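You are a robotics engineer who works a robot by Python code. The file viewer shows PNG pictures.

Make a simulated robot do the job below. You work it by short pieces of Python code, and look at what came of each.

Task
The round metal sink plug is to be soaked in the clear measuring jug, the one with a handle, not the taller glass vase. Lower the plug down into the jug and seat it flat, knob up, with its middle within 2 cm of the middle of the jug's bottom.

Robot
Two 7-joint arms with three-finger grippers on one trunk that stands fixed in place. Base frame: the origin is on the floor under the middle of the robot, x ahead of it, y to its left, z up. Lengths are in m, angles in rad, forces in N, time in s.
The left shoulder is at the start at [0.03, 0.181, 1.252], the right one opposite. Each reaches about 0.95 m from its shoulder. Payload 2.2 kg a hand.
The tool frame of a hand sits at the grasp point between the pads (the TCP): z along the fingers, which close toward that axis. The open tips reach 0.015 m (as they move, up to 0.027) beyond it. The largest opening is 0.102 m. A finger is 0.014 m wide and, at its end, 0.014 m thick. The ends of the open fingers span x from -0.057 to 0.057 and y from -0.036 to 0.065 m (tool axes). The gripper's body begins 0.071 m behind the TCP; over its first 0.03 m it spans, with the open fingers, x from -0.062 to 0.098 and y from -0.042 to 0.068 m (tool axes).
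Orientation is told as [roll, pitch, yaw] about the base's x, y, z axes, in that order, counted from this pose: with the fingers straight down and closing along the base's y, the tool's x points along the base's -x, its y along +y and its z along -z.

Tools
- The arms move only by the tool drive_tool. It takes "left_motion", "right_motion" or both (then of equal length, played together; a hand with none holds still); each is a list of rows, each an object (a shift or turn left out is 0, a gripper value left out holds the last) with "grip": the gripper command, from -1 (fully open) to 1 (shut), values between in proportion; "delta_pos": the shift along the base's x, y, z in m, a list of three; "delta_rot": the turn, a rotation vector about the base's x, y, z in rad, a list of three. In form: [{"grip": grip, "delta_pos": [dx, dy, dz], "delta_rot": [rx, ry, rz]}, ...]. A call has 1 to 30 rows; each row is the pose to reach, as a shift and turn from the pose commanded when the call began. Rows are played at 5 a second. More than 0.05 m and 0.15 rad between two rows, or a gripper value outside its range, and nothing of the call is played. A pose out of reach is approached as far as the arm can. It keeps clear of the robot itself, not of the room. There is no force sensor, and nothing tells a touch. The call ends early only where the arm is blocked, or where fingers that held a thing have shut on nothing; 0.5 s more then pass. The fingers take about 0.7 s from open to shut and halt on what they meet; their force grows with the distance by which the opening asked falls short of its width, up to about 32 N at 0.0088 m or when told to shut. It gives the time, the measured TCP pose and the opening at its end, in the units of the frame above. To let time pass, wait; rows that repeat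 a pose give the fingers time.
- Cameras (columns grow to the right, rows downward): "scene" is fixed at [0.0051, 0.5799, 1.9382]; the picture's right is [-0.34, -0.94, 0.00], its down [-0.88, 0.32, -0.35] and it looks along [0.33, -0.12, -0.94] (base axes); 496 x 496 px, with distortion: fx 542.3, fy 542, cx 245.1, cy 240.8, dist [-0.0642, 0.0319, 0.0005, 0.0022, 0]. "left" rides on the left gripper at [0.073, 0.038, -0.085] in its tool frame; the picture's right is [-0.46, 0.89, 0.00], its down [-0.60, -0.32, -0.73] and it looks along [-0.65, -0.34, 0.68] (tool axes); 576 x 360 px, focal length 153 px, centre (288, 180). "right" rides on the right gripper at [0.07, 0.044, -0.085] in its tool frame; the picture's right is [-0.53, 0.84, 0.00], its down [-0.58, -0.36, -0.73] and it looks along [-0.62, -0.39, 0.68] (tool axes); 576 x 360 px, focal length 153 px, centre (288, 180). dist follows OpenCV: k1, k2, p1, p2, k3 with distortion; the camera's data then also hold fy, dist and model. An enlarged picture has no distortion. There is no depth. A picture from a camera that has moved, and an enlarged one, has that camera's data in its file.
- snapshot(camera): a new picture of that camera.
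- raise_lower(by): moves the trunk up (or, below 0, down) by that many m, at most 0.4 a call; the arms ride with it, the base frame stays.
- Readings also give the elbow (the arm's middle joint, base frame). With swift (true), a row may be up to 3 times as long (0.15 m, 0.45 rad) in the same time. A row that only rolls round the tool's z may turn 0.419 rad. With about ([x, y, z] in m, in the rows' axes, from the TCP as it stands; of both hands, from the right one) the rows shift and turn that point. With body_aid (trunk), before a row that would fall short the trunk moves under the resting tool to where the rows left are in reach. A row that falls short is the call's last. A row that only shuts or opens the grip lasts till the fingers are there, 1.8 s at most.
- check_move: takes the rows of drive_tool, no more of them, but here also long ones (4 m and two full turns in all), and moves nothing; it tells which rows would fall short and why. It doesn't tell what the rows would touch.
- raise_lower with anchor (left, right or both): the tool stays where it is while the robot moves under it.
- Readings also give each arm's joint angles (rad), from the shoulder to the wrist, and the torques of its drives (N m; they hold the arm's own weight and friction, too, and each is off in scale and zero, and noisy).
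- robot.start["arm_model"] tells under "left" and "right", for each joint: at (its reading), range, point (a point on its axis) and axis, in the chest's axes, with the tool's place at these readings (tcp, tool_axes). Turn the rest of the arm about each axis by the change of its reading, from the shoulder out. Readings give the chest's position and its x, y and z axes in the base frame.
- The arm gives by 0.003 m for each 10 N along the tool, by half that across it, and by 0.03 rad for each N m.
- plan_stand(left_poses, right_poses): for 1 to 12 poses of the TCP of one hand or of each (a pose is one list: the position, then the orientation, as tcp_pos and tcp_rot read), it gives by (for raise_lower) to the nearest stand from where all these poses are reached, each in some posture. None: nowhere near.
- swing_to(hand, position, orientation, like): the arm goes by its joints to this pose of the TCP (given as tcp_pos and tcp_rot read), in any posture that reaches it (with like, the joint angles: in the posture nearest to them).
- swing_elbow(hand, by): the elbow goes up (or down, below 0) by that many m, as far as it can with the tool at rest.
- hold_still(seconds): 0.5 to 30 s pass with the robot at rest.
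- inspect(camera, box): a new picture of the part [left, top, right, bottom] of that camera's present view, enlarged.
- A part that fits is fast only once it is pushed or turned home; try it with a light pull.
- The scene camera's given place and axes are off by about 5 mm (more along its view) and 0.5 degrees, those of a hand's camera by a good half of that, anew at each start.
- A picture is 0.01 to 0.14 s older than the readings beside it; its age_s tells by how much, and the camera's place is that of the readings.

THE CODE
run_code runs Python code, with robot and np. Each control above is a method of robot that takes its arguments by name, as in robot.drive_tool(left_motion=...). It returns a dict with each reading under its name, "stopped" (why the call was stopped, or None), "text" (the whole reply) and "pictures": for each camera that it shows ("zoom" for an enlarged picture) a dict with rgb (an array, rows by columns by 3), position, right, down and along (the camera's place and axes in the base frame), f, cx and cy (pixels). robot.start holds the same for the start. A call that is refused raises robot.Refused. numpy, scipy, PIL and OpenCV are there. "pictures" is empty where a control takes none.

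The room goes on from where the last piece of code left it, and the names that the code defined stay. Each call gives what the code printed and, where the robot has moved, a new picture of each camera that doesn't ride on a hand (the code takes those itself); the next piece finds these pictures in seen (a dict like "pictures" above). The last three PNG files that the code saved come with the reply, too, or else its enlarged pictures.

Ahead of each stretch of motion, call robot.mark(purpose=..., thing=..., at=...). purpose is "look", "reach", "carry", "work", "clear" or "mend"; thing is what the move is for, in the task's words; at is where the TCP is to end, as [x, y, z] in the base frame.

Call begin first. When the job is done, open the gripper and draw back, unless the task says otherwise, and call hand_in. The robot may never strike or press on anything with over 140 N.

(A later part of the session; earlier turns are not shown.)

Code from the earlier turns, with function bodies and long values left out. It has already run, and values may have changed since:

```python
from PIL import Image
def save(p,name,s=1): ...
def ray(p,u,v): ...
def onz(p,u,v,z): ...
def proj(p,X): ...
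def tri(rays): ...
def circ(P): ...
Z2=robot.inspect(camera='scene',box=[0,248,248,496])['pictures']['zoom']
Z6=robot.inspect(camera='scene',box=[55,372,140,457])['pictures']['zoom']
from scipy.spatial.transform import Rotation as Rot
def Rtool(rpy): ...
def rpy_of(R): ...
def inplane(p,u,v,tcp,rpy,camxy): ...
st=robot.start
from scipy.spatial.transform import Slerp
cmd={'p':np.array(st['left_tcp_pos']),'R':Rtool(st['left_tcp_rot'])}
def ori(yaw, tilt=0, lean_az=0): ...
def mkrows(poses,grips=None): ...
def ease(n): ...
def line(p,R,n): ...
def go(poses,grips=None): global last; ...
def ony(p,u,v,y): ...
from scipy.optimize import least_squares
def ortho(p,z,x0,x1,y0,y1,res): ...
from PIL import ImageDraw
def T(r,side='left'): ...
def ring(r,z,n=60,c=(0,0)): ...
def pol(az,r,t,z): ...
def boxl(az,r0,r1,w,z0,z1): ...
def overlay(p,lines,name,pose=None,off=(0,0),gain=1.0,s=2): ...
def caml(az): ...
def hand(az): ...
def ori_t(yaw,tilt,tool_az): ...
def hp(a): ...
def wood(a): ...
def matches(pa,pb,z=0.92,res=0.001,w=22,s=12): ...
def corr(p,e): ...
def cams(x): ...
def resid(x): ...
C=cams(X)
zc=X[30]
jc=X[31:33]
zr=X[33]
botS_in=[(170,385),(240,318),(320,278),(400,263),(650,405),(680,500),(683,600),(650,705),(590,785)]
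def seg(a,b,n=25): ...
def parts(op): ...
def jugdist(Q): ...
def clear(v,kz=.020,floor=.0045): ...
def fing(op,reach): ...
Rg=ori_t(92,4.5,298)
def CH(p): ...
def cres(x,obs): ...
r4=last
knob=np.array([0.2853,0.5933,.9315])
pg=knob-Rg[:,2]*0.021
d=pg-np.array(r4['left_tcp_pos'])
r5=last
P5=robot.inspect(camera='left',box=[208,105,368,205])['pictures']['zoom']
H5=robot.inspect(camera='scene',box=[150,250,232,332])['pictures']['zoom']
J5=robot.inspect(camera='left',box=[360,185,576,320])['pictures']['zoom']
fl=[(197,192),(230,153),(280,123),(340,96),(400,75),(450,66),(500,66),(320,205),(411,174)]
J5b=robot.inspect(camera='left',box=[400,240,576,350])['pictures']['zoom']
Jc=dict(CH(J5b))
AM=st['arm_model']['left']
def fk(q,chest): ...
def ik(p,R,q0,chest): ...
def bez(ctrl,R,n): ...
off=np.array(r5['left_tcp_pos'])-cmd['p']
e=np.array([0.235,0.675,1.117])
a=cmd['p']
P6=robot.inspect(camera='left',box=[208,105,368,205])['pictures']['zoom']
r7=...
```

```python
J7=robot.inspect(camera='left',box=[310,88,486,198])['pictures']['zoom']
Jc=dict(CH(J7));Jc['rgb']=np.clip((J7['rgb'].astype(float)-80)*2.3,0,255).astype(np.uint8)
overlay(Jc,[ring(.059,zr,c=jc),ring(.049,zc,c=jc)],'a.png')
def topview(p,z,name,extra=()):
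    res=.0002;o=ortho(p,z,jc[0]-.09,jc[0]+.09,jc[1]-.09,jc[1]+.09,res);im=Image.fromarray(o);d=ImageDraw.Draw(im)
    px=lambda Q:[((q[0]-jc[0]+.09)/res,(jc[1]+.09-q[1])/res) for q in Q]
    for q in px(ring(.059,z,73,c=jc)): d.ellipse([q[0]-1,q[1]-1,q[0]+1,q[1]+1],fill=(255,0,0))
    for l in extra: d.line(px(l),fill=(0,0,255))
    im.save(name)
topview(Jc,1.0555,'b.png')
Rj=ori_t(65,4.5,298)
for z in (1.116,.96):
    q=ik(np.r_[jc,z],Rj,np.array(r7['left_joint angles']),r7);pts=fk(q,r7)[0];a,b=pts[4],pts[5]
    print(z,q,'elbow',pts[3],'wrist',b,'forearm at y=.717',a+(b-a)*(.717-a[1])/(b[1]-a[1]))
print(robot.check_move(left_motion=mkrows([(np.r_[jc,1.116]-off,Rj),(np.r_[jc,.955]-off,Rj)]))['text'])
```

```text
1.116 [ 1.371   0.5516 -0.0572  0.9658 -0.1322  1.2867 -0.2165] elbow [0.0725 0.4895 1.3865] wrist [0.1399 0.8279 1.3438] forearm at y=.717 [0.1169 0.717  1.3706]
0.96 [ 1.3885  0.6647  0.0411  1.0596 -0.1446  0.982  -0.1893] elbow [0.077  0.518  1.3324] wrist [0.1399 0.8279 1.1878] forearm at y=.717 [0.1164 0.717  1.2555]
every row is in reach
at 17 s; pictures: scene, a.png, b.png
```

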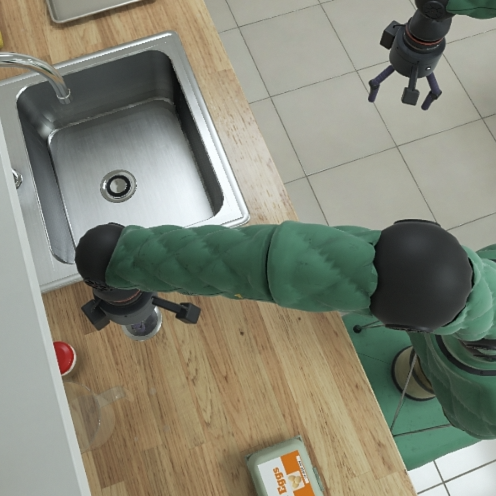

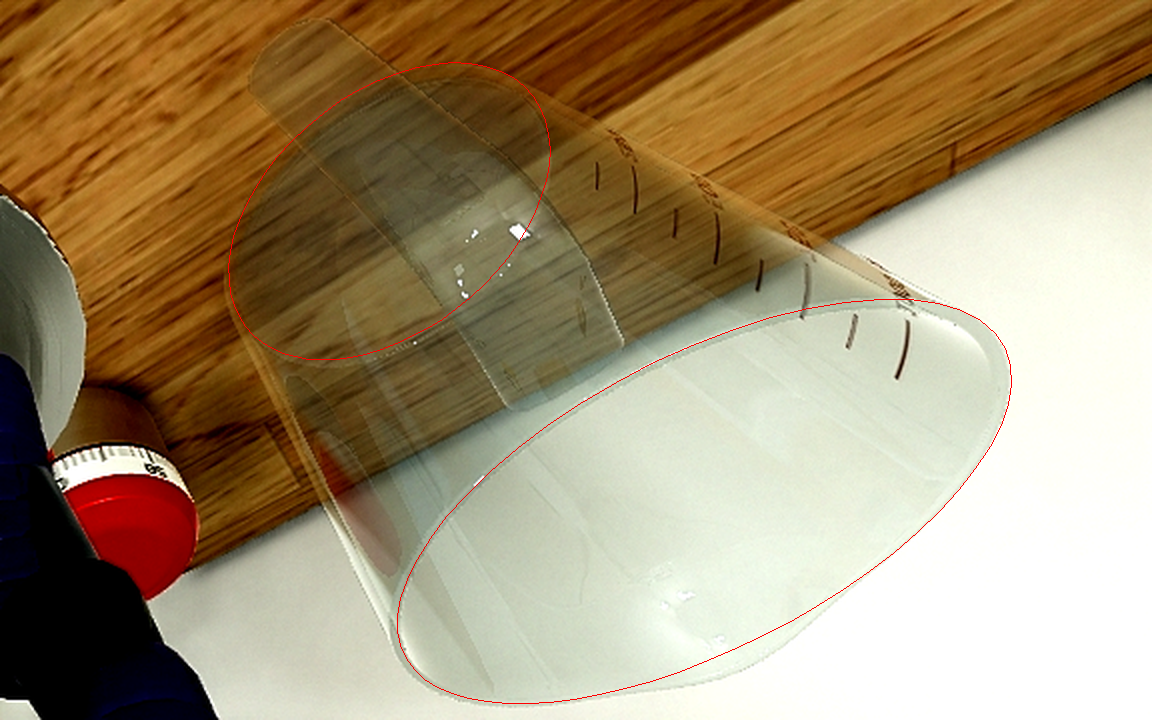

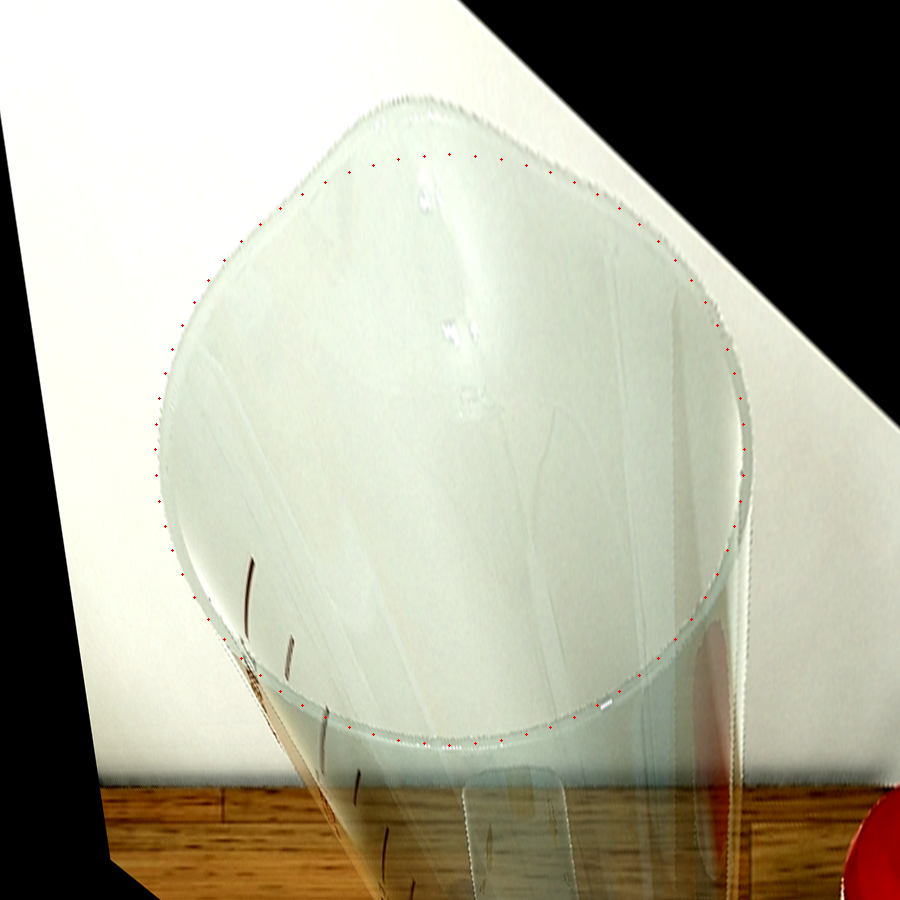

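```python
jc=np.array([0.130,0.8423]);Rj=ori_t(66,4.5,298)
off=np.array(r7['left_tcp_pos'])-cmd['p'];print(off)
pf=np.array([0.1264,0.8376,0.9586])
top=np.r_[pf[:2]+[.001,0],1.117];mid=np.r_[pf[:2],0.995]
robot.mark(purpose='carry',thing='round metal sink plug',at=mid.tolist())
P=line(top-off,Rj,11)
P[-1]=(P[-1][0]-[0,0,.003],Rj)
a=P[-1][0];P+=[(a+(mid-off-a)*s,Rj) for s in ease(13)]
go(P);r8=last
L8=robot.snapshot(camera='left')['pictures']['left']
overlay(CH(L8),[ring(.0583,1.056,c=jc),ring(.046,zc+.005,c=jc)],'a.png')
save(L8,'l8.png',2)
H8=robot.inspect(camera='scene',box=[50,365,150,465])['pictures']['zoom']
overlay(C(H8),[ring(.0583,1.056,c=jc)]+[T(r8)[0]+l@T(r8)[1].T for l in fing(.02,.027)[3:]],'b.png',gain=1.3)
```

```text
[-0.0016 -0.0025  0.002 ]
time_s: 22.4
left_tcp_pos: [0.1269, 0.8383, 0.9931]
left_tcp_rot: [0.07, -0.039, 1.152]
left_opening: 0.0171
left_joint angles: [1.393, 0.571, 0.068, 1.086, -0.138, 1.016, -0.182]
left_joint torques: [-0.71, -27.09, -18.85, -7.75, 0.04, -0.24, 0.01]
left_elbow: [0.0735, 0.5069, 1.3604]
right_tcp_pos: [0.4869, 0.0941, 1.1016]
right_tcp_rot: [-0.003, 0.002, 0.002]
right_opening: 0.0996
right_joint angles: [-0.599, 0.503, 0.4, 1.365, -0.323, 1.1, 0.778]
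right_joint torques: [-4.78, -17.59, -15.12, -8.48, 0.1, -0.1, 0.11]
right_elbow: [0.244, -0.131, 1.4572]
left joints allow a turn about the tool's z of: [2.793, -3.142]
trunk travel left (down, up): [-0.256, 0.284]
chest position: [0.0021, 0.0048, 1.1706]
chest axes: [[1.0, 0.0, -0.0021], [0.0, 1.0, -0.003], [0.0021, 0.003, 1.0]]
at 22 s; pictures: scene, a.png, l8.png, b.png
```

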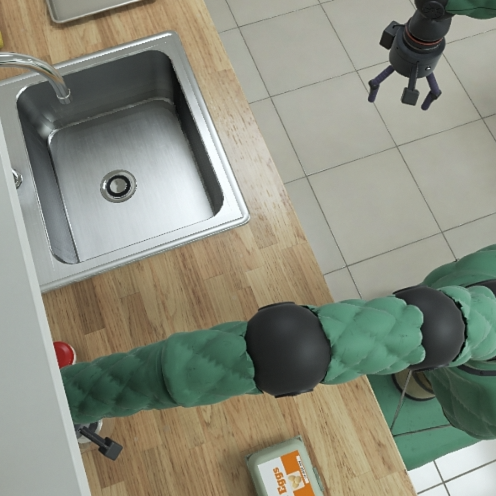

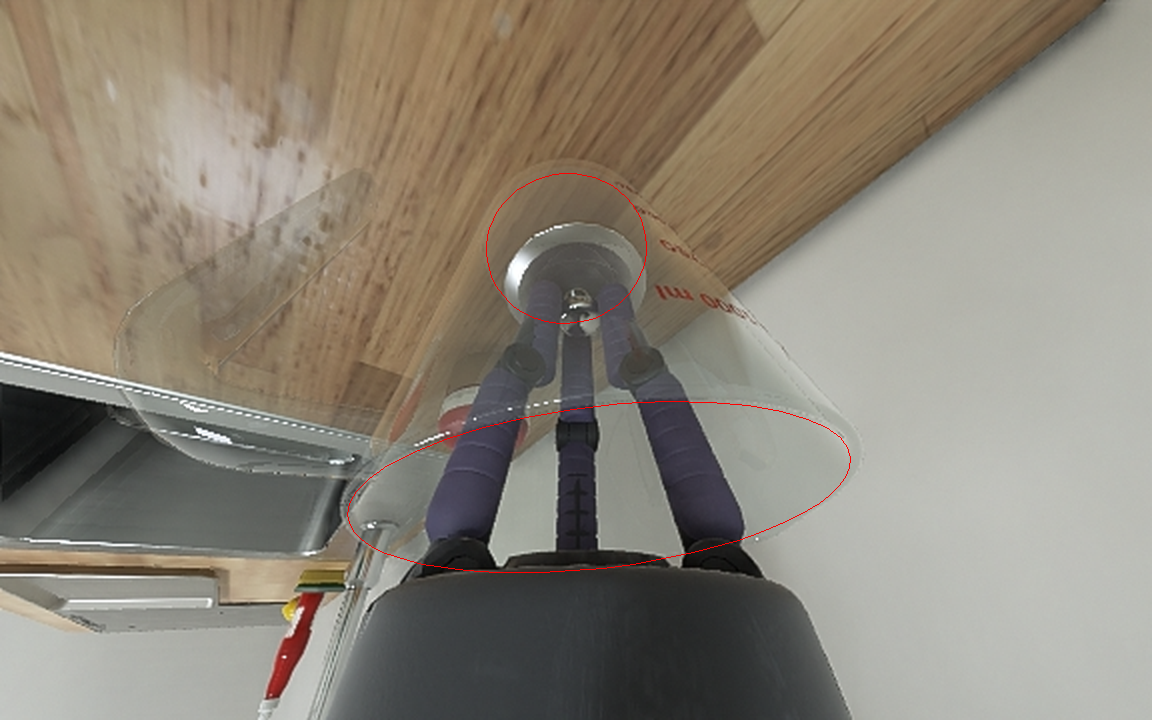

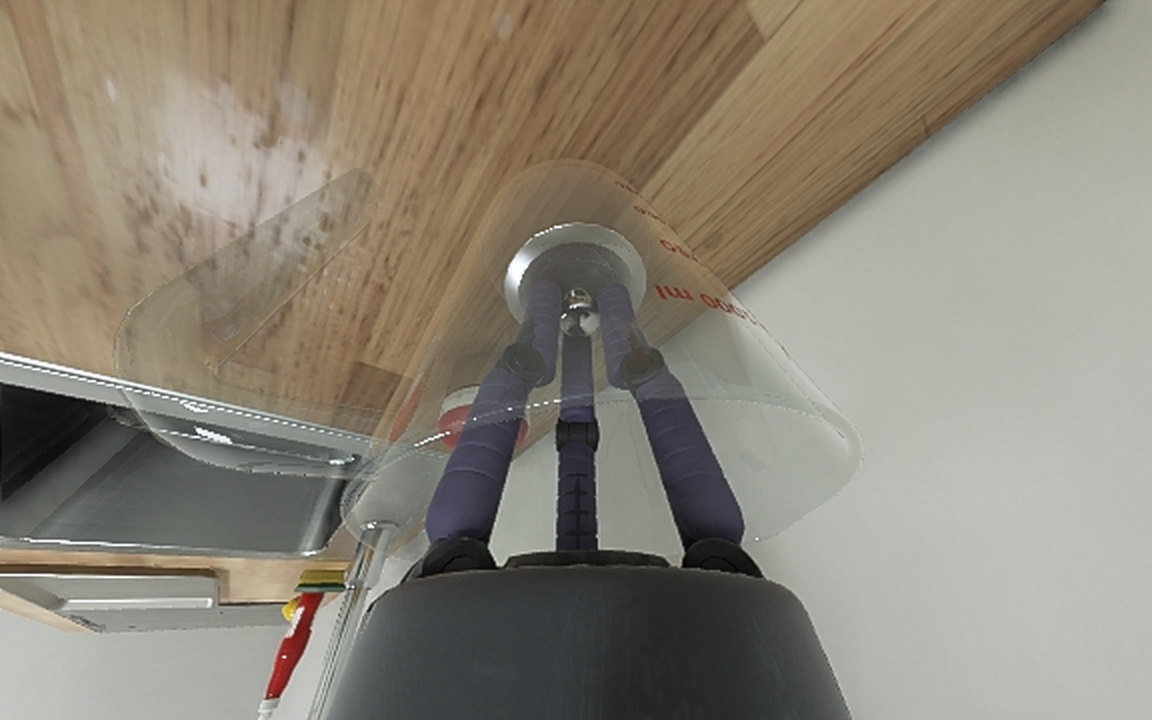

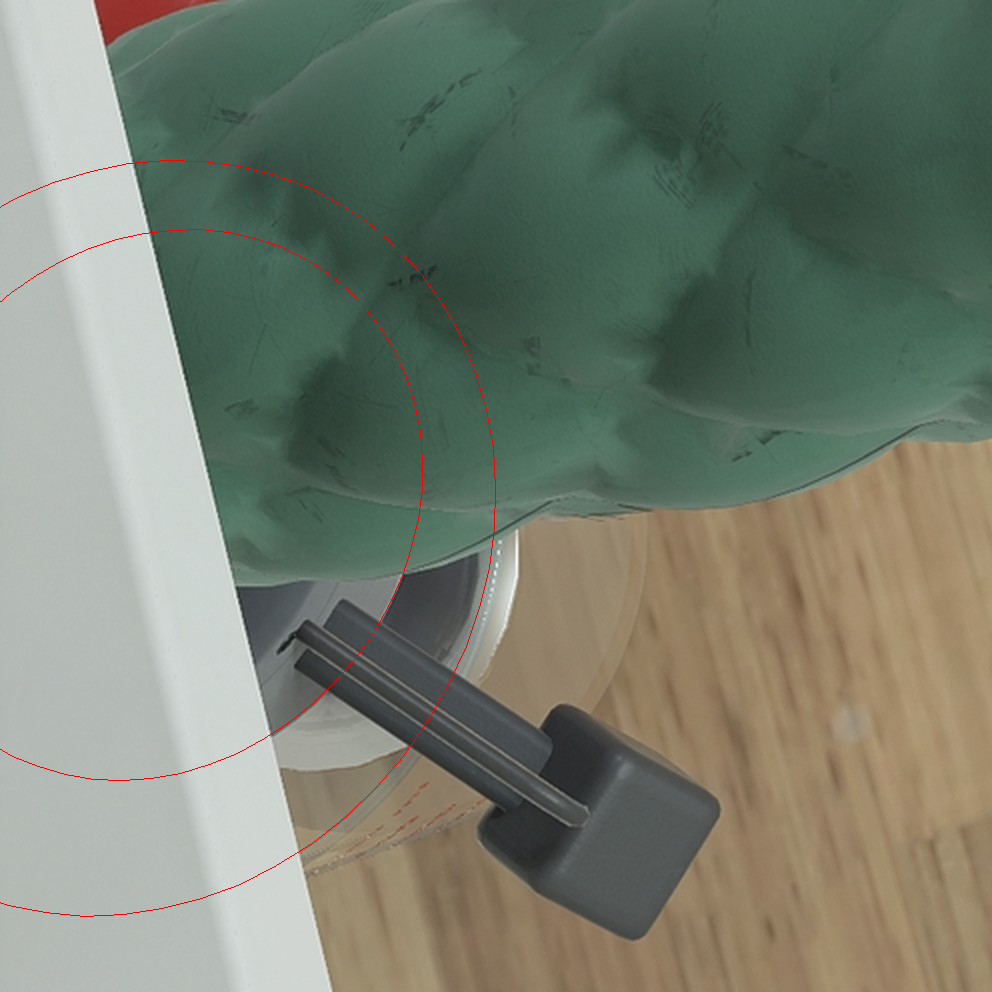

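```python
off=np.array(r8['left_tcp_pos'])-cmd['p']
t=np.r_[pf[:2],0.967]
robot.mark(purpose='carry',thing='round metal sink plug',at=t.tolist())
go(line(t-off,Rj,8));r9=last
L9=robot.snapshot(camera='left')['pictures']['left']
overlay(CH(L9),[ring(.0583,1.056,c=jc),ring(.049,zc,c=jc)],'a.png')
P9=robot.inspect(camera='left',box=[208,90,368,190])['pictures']['zoom'];overlay(CH(P9),[ring(.049,zc,c=jc)],'c.png')
H9=robot.inspect(camera='scene',box=[50,365,150,465])['pictures']['zoom']
overlay(C(H9),[ring(.0583,1.056,c=jc)],'b.png',gain=1.3)
```

```text
time_s: 24.3
left_tcp_pos: [0.127, 0.8375, 0.9669]
left_tcp_rot: [0.07, -0.039, 1.152]
left_opening: 0.0171
left_joint angles: [1.395, 0.595, 0.087, 1.087, -0.141, 0.97, -0.176]
left_joint torques: [-1.52, -26.7, -19.24, -7.43, 0.06, -0.11, 0.05]
left_elbow: [0.0745, 0.5119, 1.3474]
right_tcp_pos: [0.4869, 0.094, 1.1016]
right_tcp_rot: [-0.003, 0.002, 0.002]
right_opening: 0.0996
right_joint angles: [-0.599, 0.503, 0.4, 1.365, -0.323, 1.1, 0.778]
right_joint torques: [-4.71, -17.98, -14.87, -8.05, 0.11, -0.12, 0.12]
right_elbow: [0.244, -0.131, 1.4572]
left joints allow a turn about the tool's z of: [2.793, -3.142]
trunk travel left (down, up): [-0.256, 0.284]
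chest position: [0.0021, 0.0047, 1.1706]
chest axes: [[1.0, 0.0, -0.0021], [0.0, 1.0, -0.003], [0.0021, 0.003, 1.0]]
at 24 s; pictures: scene, a.png, c.png, b.png
```

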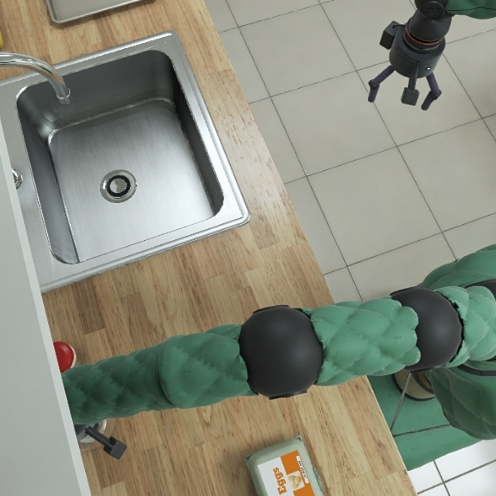

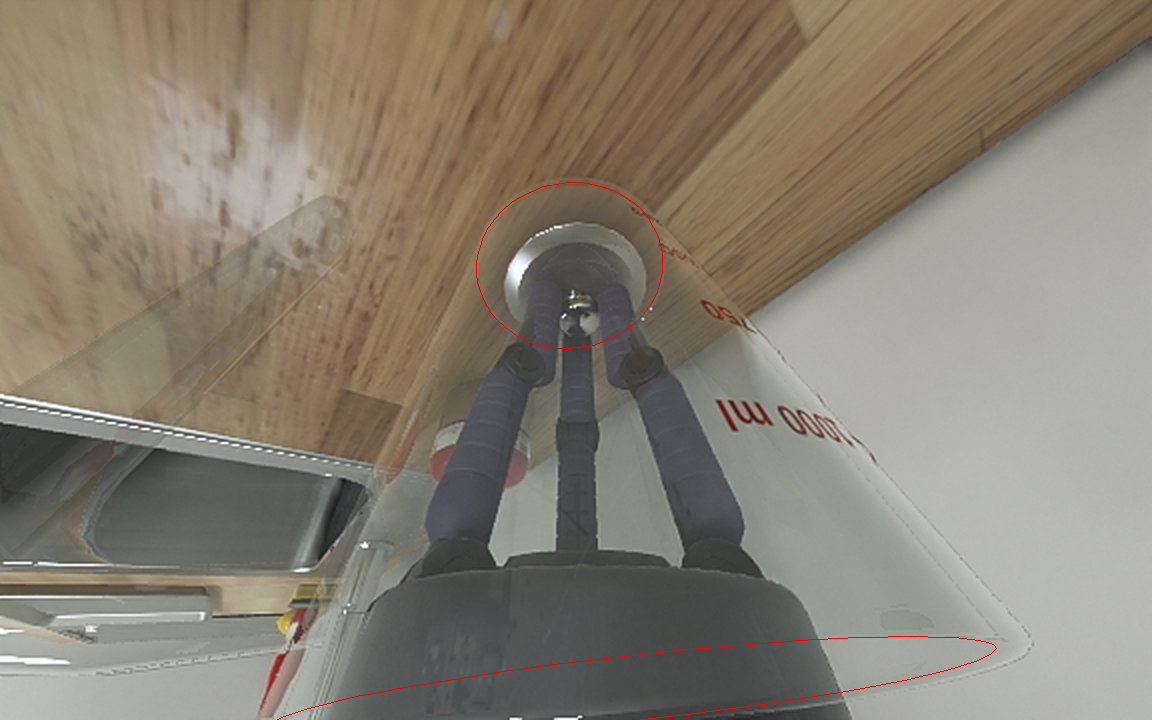

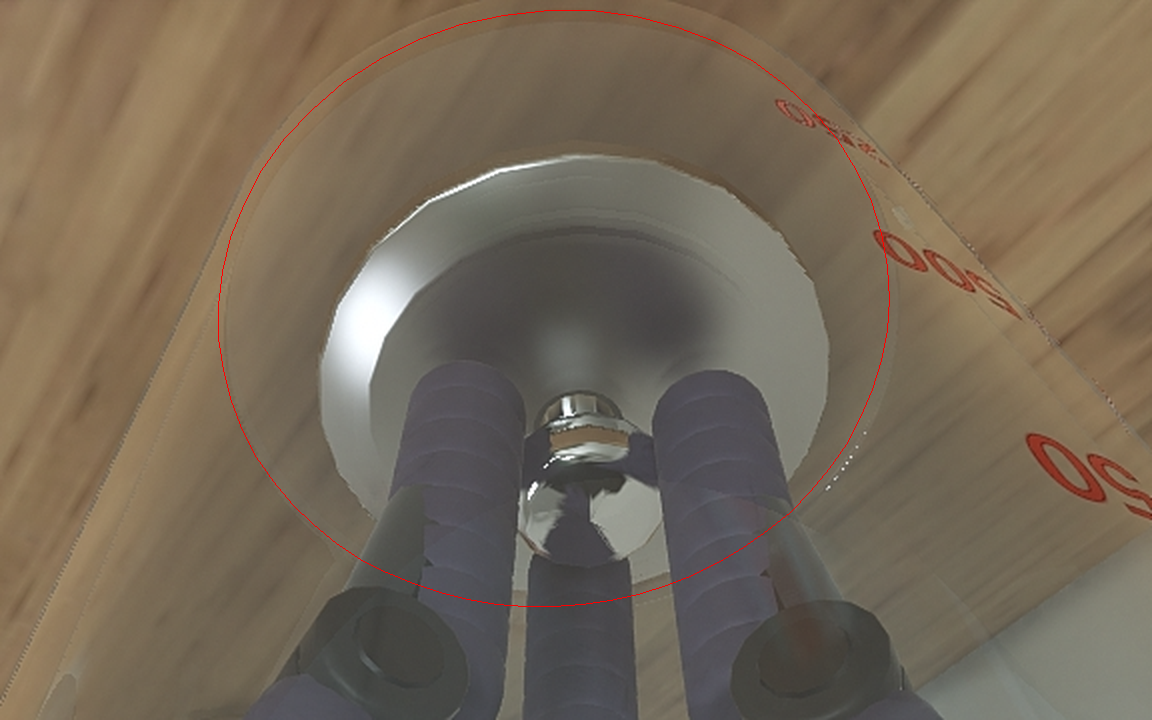

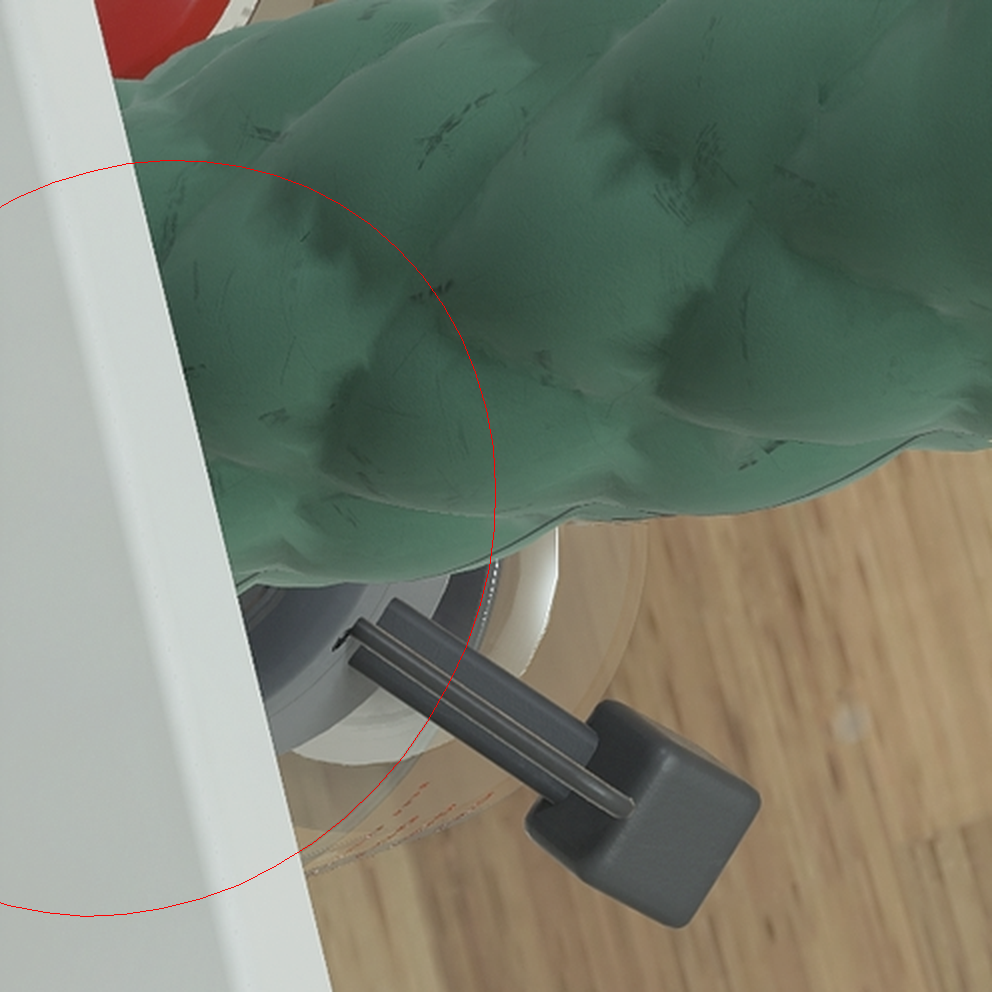

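```python
t=np.r_[pf[:2],0.9581]
robot.mark(purpose='carry',thing='round metal sink plug',at=t.tolist())
go(line(t-off,Rj,4));r10=last
P10=robot.inspect(camera='left',box=[208,90,368,190])['pictures']['zoom'];overlay(CH(P10),[ring(.049,zc,c=jc)],'c.png')
H10=robot.inspect(camera='scene',box=[50,365,150,465])['pictures']['zoom']
overlay(C(H10),[ring(.0583,1.056,c=jc)],'b.png',gain=1.3)
```

```text
time_s: 25.3
left_tcp_pos: [0.1253, 0.8359, 0.9582]
left_tcp_rot: [0.07, -0.039, 1.152]
left_opening: 0.0171
left_joint angles: [1.396, 0.6, 0.096, 1.094, -0.141, 0.953, -0.176]
left_joint torques: [-0.99, -27.71, -18.52, -7.27, -0.01, -0.25, 0.02]
left_elbow: [0.0744, 0.5104, 1.3437]
right_tcp_pos: [0.4869, 0.0941, 1.1016]
right_tcp_rot: [-0.003, 0.002, 0.002]
right_opening: 0.0996
right_joint angles: [-0.599, 0.503, 0.4, 1.365, -0.323, 1.1, 0.778]
right_joint torques: [-5.02, -17.93, -14.86, -7.77, 0.15, -0.08, 0.12]
right_elbow: [0.244, -0.131, 1.4572]
left joints allow a turn about the tool's z of: [2.793, -3.142]
trunk travel left (down, up): [-0.256, 0.284]
chest position: [0.0021, 0.0048, 1.1706]
chest axes: [[1.0, 0.0, -0.0021], [0.0, 1.0, -0.0031], [0.0021, 0.0031, 1.0]]
at 25 s; pictures: scene, c.png, b.png
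```

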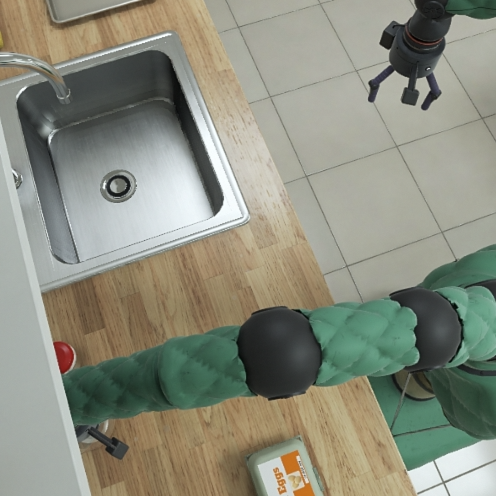

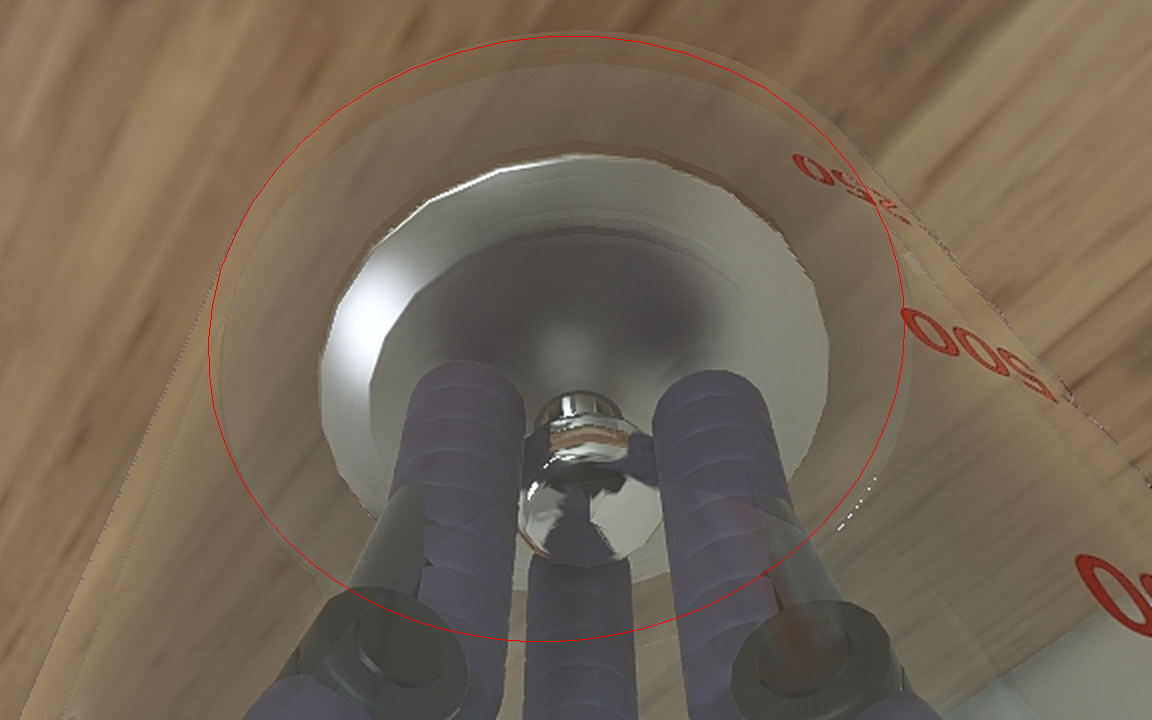

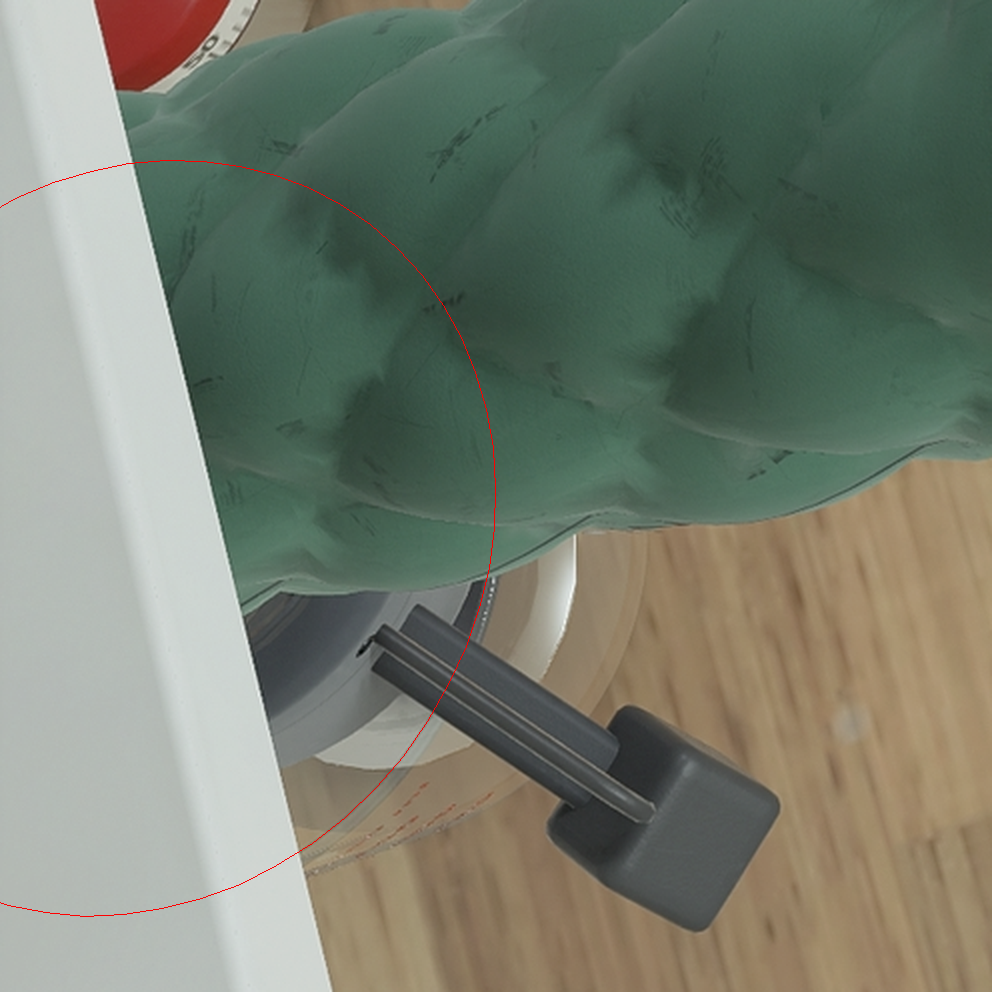

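```python
Q=CH(P10)
outer=[(575,31),(480,43),(400,76),(700,50),(780,90),(300,150)]
inner=[(580,63),(220,350),(912,330),(865,495),(320,585),(450,88),(720,92)]
print('outer',circ([onz(Q,u/2,v/2,zc) for u,v in outer]))
for h in (.002,.003,.004,.005,.006): print(h,circ([onz(Q,u/2,v/2,zc+h) for u,v in inner]))
W10=robot.inspect(camera='left',box=[60,0,460,250])['pictures']['zoom']
m=matches(C(Z2),CH(W10),z=zc,w=18,s=8)
A=np.array([onz(C(Z2),*a,zc) for a,b in m])
def f(d):
    q=CH(W10);q['position']=q['position']+d
    return np.concatenate([(onz(q,*b,zc)-a)[:2] for a,(_,b) in zip(A,m)])*1e3
print(len(m),least_squares(f,np.zeros(3),loss='soft_l1').x)
a=P10['rgb'].astype(float);Image.fromarray(np.clip((a-70)*3,0,255).astype(np.uint8)).resize((1152,720),Image.LANCZOS).save('a.png')
```

```text
outer (array([0.1281, 0.842 ]), np.float64(0.047878459342718484), np.float64(0.00013793314269557738))
0.002 (array([0.1314, 0.8445]), np.float64(0.04901548434754179), np.float64(0.00025900886396178907))
0.003 (array([0.1309, 0.8439]), np.float64(0.04864181722539426), np.float64(0.00025703432268319587))
0.004 (array([0.1303, 0.8434]), np.float64(0.04826815010324614), np.float64(0.0002550597814083566))
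0.005 (array([0.1298, 0.8429]), np.float64(0.04789448298109508), np.float64(0.0002530852401355782))
0.006 (array([0.1293, 0.8424]), np.float64(0.047520815858945714), np.float64(0.0002511106988569087))
45 [-0.0002 -0.0005 -0.0002]
at 25 s; pictures: a.png
```

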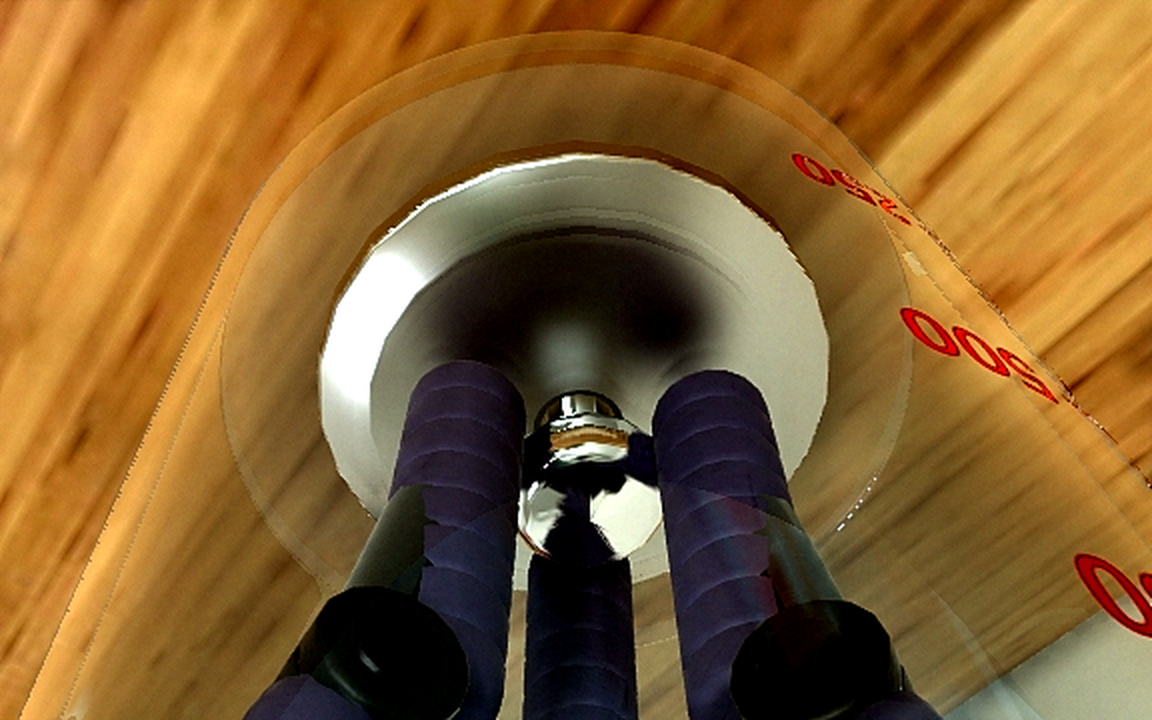

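```python
robot.mark(purpose='clear',thing='round metal sink plug',at=[0.1261,0.8371,0.9572])
t=cmd['p']+[.0006,.001,-.001]
go([(t,Rj),(t,Rj)],[1,.43]);r11=last
P11=robot.inspect(camera='left',box=[208,90,368,190])['pictures']['zoom'];overlay(CH(P11),[ring(.049,zc,c=jc)],'c.png')
```

```text
time_s: 26.3
left_tcp_pos: [0.1242, 0.8369, 0.9581]
left_tcp_rot: [0.072, -0.039, 1.152]
left_opening: 0.027
left_joint angles: [1.396, 0.607, 0.094, 1.086, -0.143, 0.955, -0.175]
left_joint torques: [-1.57, -27.08, -18.15, -7.27, -0.05, -0.21, 0.09]
left_elbow: [0.0742, 0.5139, 1.3408]
right_tcp_pos: [0.4868, 0.0939, 1.1016]
right_tcp_rot: [-0.003, 0.002, 0.002]
right_opening: 0.0996
right_joint angles: [-0.599, 0.503, 0.4, 1.365, -0.323, 1.1, 0.778]
right_joint torques: [-4.69, -17.81, -15.1, -8.2, 0.14, -0.04, 0.13]
right_elbow: [0.244, -0.131, 1.4572]
left joints allow a turn about the tool's z of: [2.793, -3.142]
trunk travel left (down, up): [-0.256, 0.284]
chest position: [0.0021, 0.0046, 1.1706]
chest axes: [[1.0, 0.0, -0.0021], [0.0, 1.0, -0.0029], [0.0021, 0.0029, 1.0]]
at 26 s; pictures: scene, c.png
```

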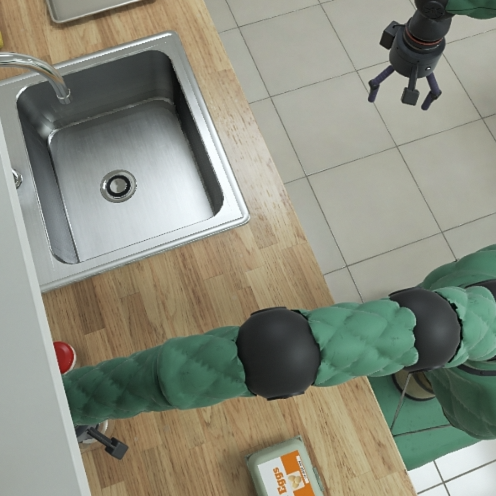

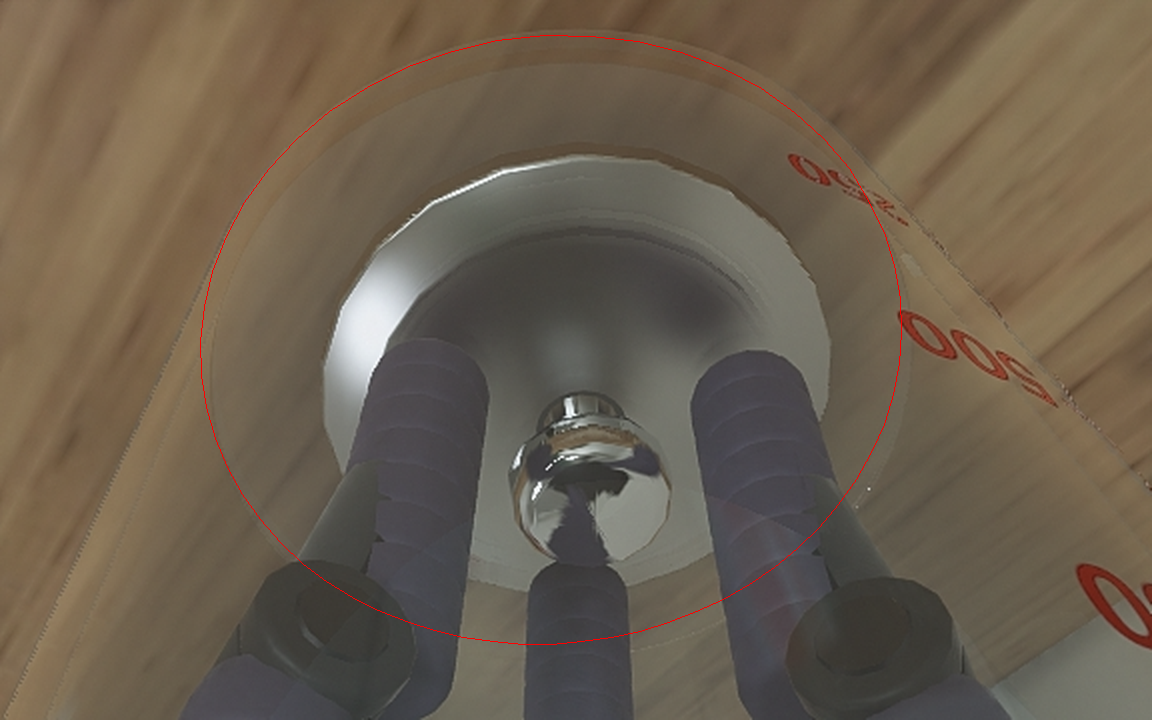

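```python
e=np.array([0.24,0.66,1.112])
robot.mark(purpose='clear',thing='clear measuring jug',at=e.tolist())
a=cmd['p'].copy();zs=[.002,.006,.011,.017,.024,.033,.046,.063,.083,.104,.123,.138,.147]
P=[(a+[min(z/.02,1)*.001+max(0,z-.033)*.02,0,z],Rj) for z in zs];G=[.43]*len(P)
b=P[-1][0]
for i,s in enumerate(ease(9)):
    p=b+(e-off-b)*s;p[2]=b[2]+(e[2]-off[2]-b[2])*min(1,(i+1)/2);P.append((p,Rj));G.append(.43 if i<2 else max(-1,.43-.25*(i-1)))
go(P,G);r12=last
L12=robot.snapshot(camera='left')['pictures']['left'];save(L12,'l12.png',2)
Z12=robot.inspect(camera='scene',box=[55,372,140,457])['pictures']['zoom']
overlay(C(Z12),[ring(.0583,1.056,c=jc),ring(.02,zc+.032,c=jc)],'b.png',gain=1.2)
u,v=proj(L12,np.r_[jc,.97])[0]
J12=robot.inspect(camera='left',box=[int(u-88),max(0,int(v-60)),int(u+88),max(0,int(v-60))+110])['pictures']['zoom'];save(J12,'j12.png',2)
```

```text
time_s: 31.1
left_tcp_pos: [0.2362, 0.6599, 1.1131]
left_tcp_rot: [0.071, -0.036, 1.152]
left_opening: 0.0996
left_joint angles: [1.047, 0.049, 0.169, 1.583, -0.29, 1.018, 0.229]
left_joint torques: [-2.08, -18.03, -15.45, -6.96, 0.08, 0.0, -0.01]
left_elbow: [0.0734, 0.3772, 1.4859]
right_tcp_pos: [0.4868, 0.0939, 1.1017]
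right_tcp_rot: [-0.003, 0.002, 0.002]
right_opening: 0.0996
right_joint angles: [-0.6, 0.503, 0.4, 1.363, -0.323, 1.1, 0.78]
right_joint torques: [-4.77, -17.33, -15.1, -7.99, 0.13, -0.16, 0.05]
right_elbow: [0.2425, -0.1266, 1.4596]
left joints allow a turn about the tool's z of: [3.142, -2.793]
trunk travel left (down, up): [-0.256, 0.284]
chest position: [0.0035, 0.003, 1.1714]
chest axes: [[1.0, 0.0, -0.0023], [0.0, 1.0, -0.0021], [0.0023, 0.0021, 1.0]]
at 31 s; pictures: scene, l12.png, b.png, j12.png
```

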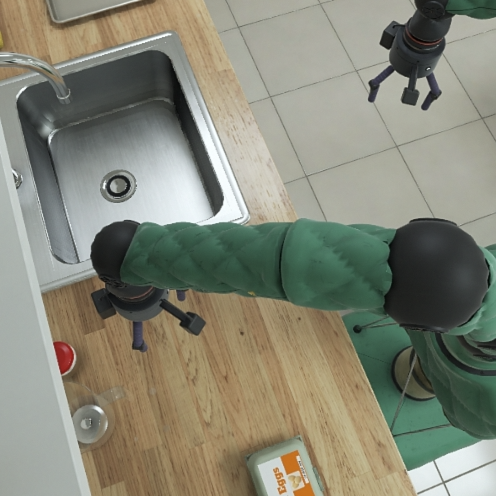

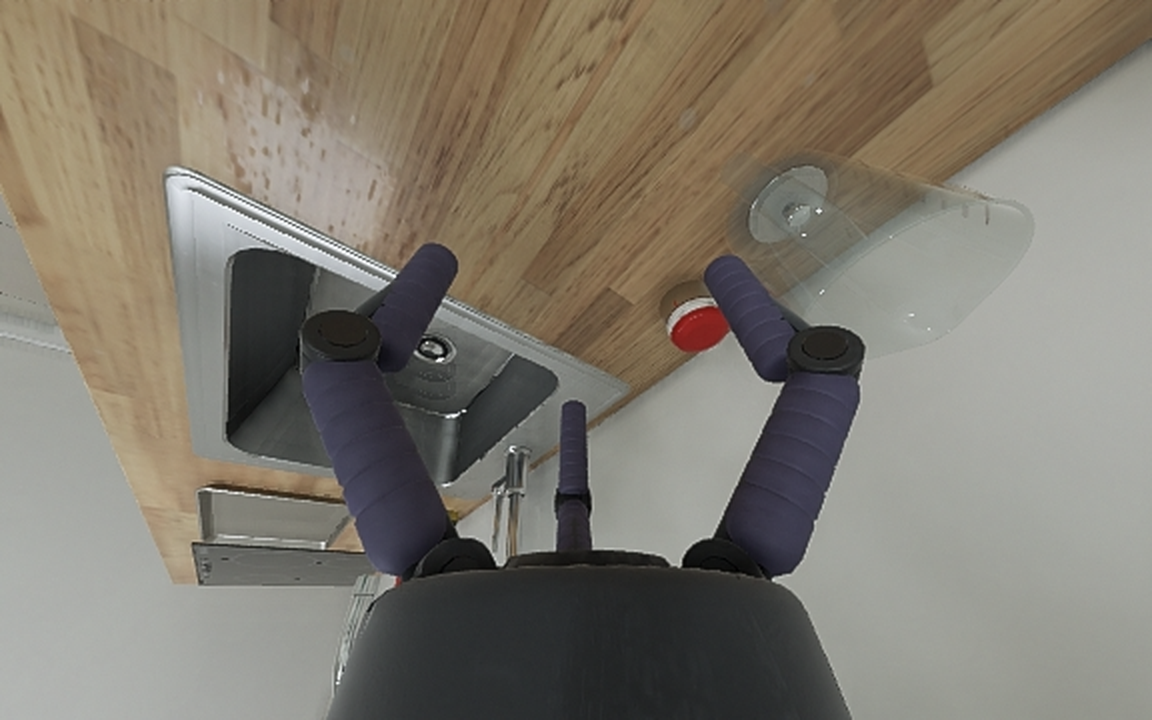

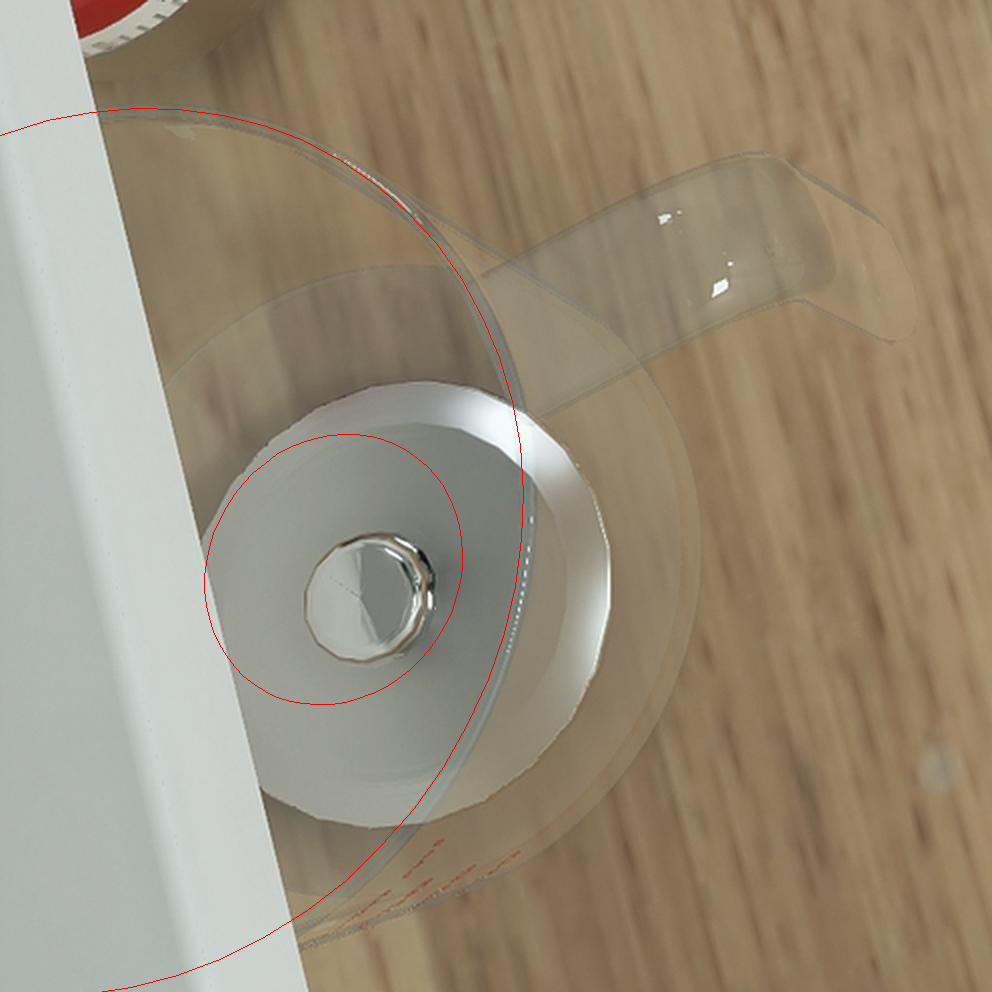

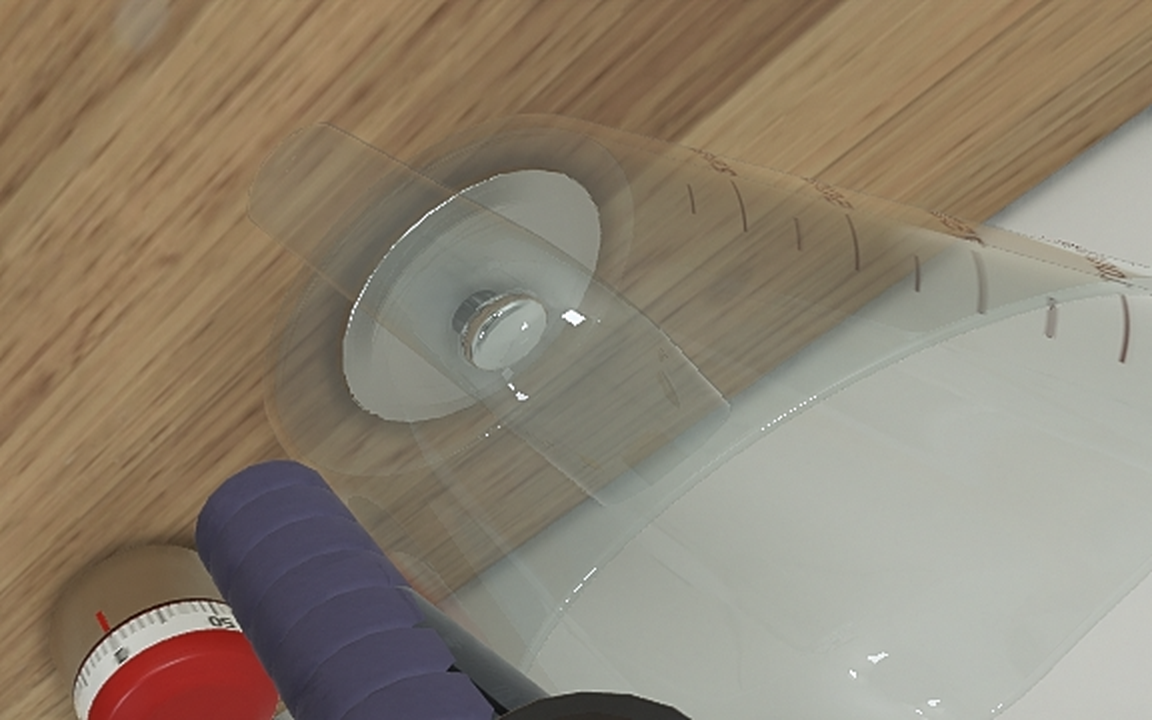

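```python
sS=[(203,540),(268,443),(320,403),(425,380),(530,411),(600,495),(611,570),(572,720),(480,802),(375,827),(265,793)]
sH=[(343,360),(352,305),(395,243),(460,193),(540,169),(590,190),(601,235),(590,290),(405,421),(360,404)]
s=least_squares(cres,[.124,.838,.92,.034,0,0],args=([(C(Z12),sS),(CH(J12),sH)],));print(s.x,np.abs(s.fun).max())
cb=circ([onz(C(Z6),u/2,v/2,zc+.005) for u,v in botS_in])[0]
print('offset',np.linalg.norm(s.x[:2]-cb),'tilt deg',np.degrees(np.hypot(*s.x[4:])))
```

```text
[ 0.125   0.8404  0.9153  0.0339  0.0137 -0.0113] 0.555832022769355
offset 0.005140678981187377 tilt deg 1.017866410778919
at 31 s; pictures: none, as the robot has not moved
```

Request:
hand_in()

```text
Handed in.
```

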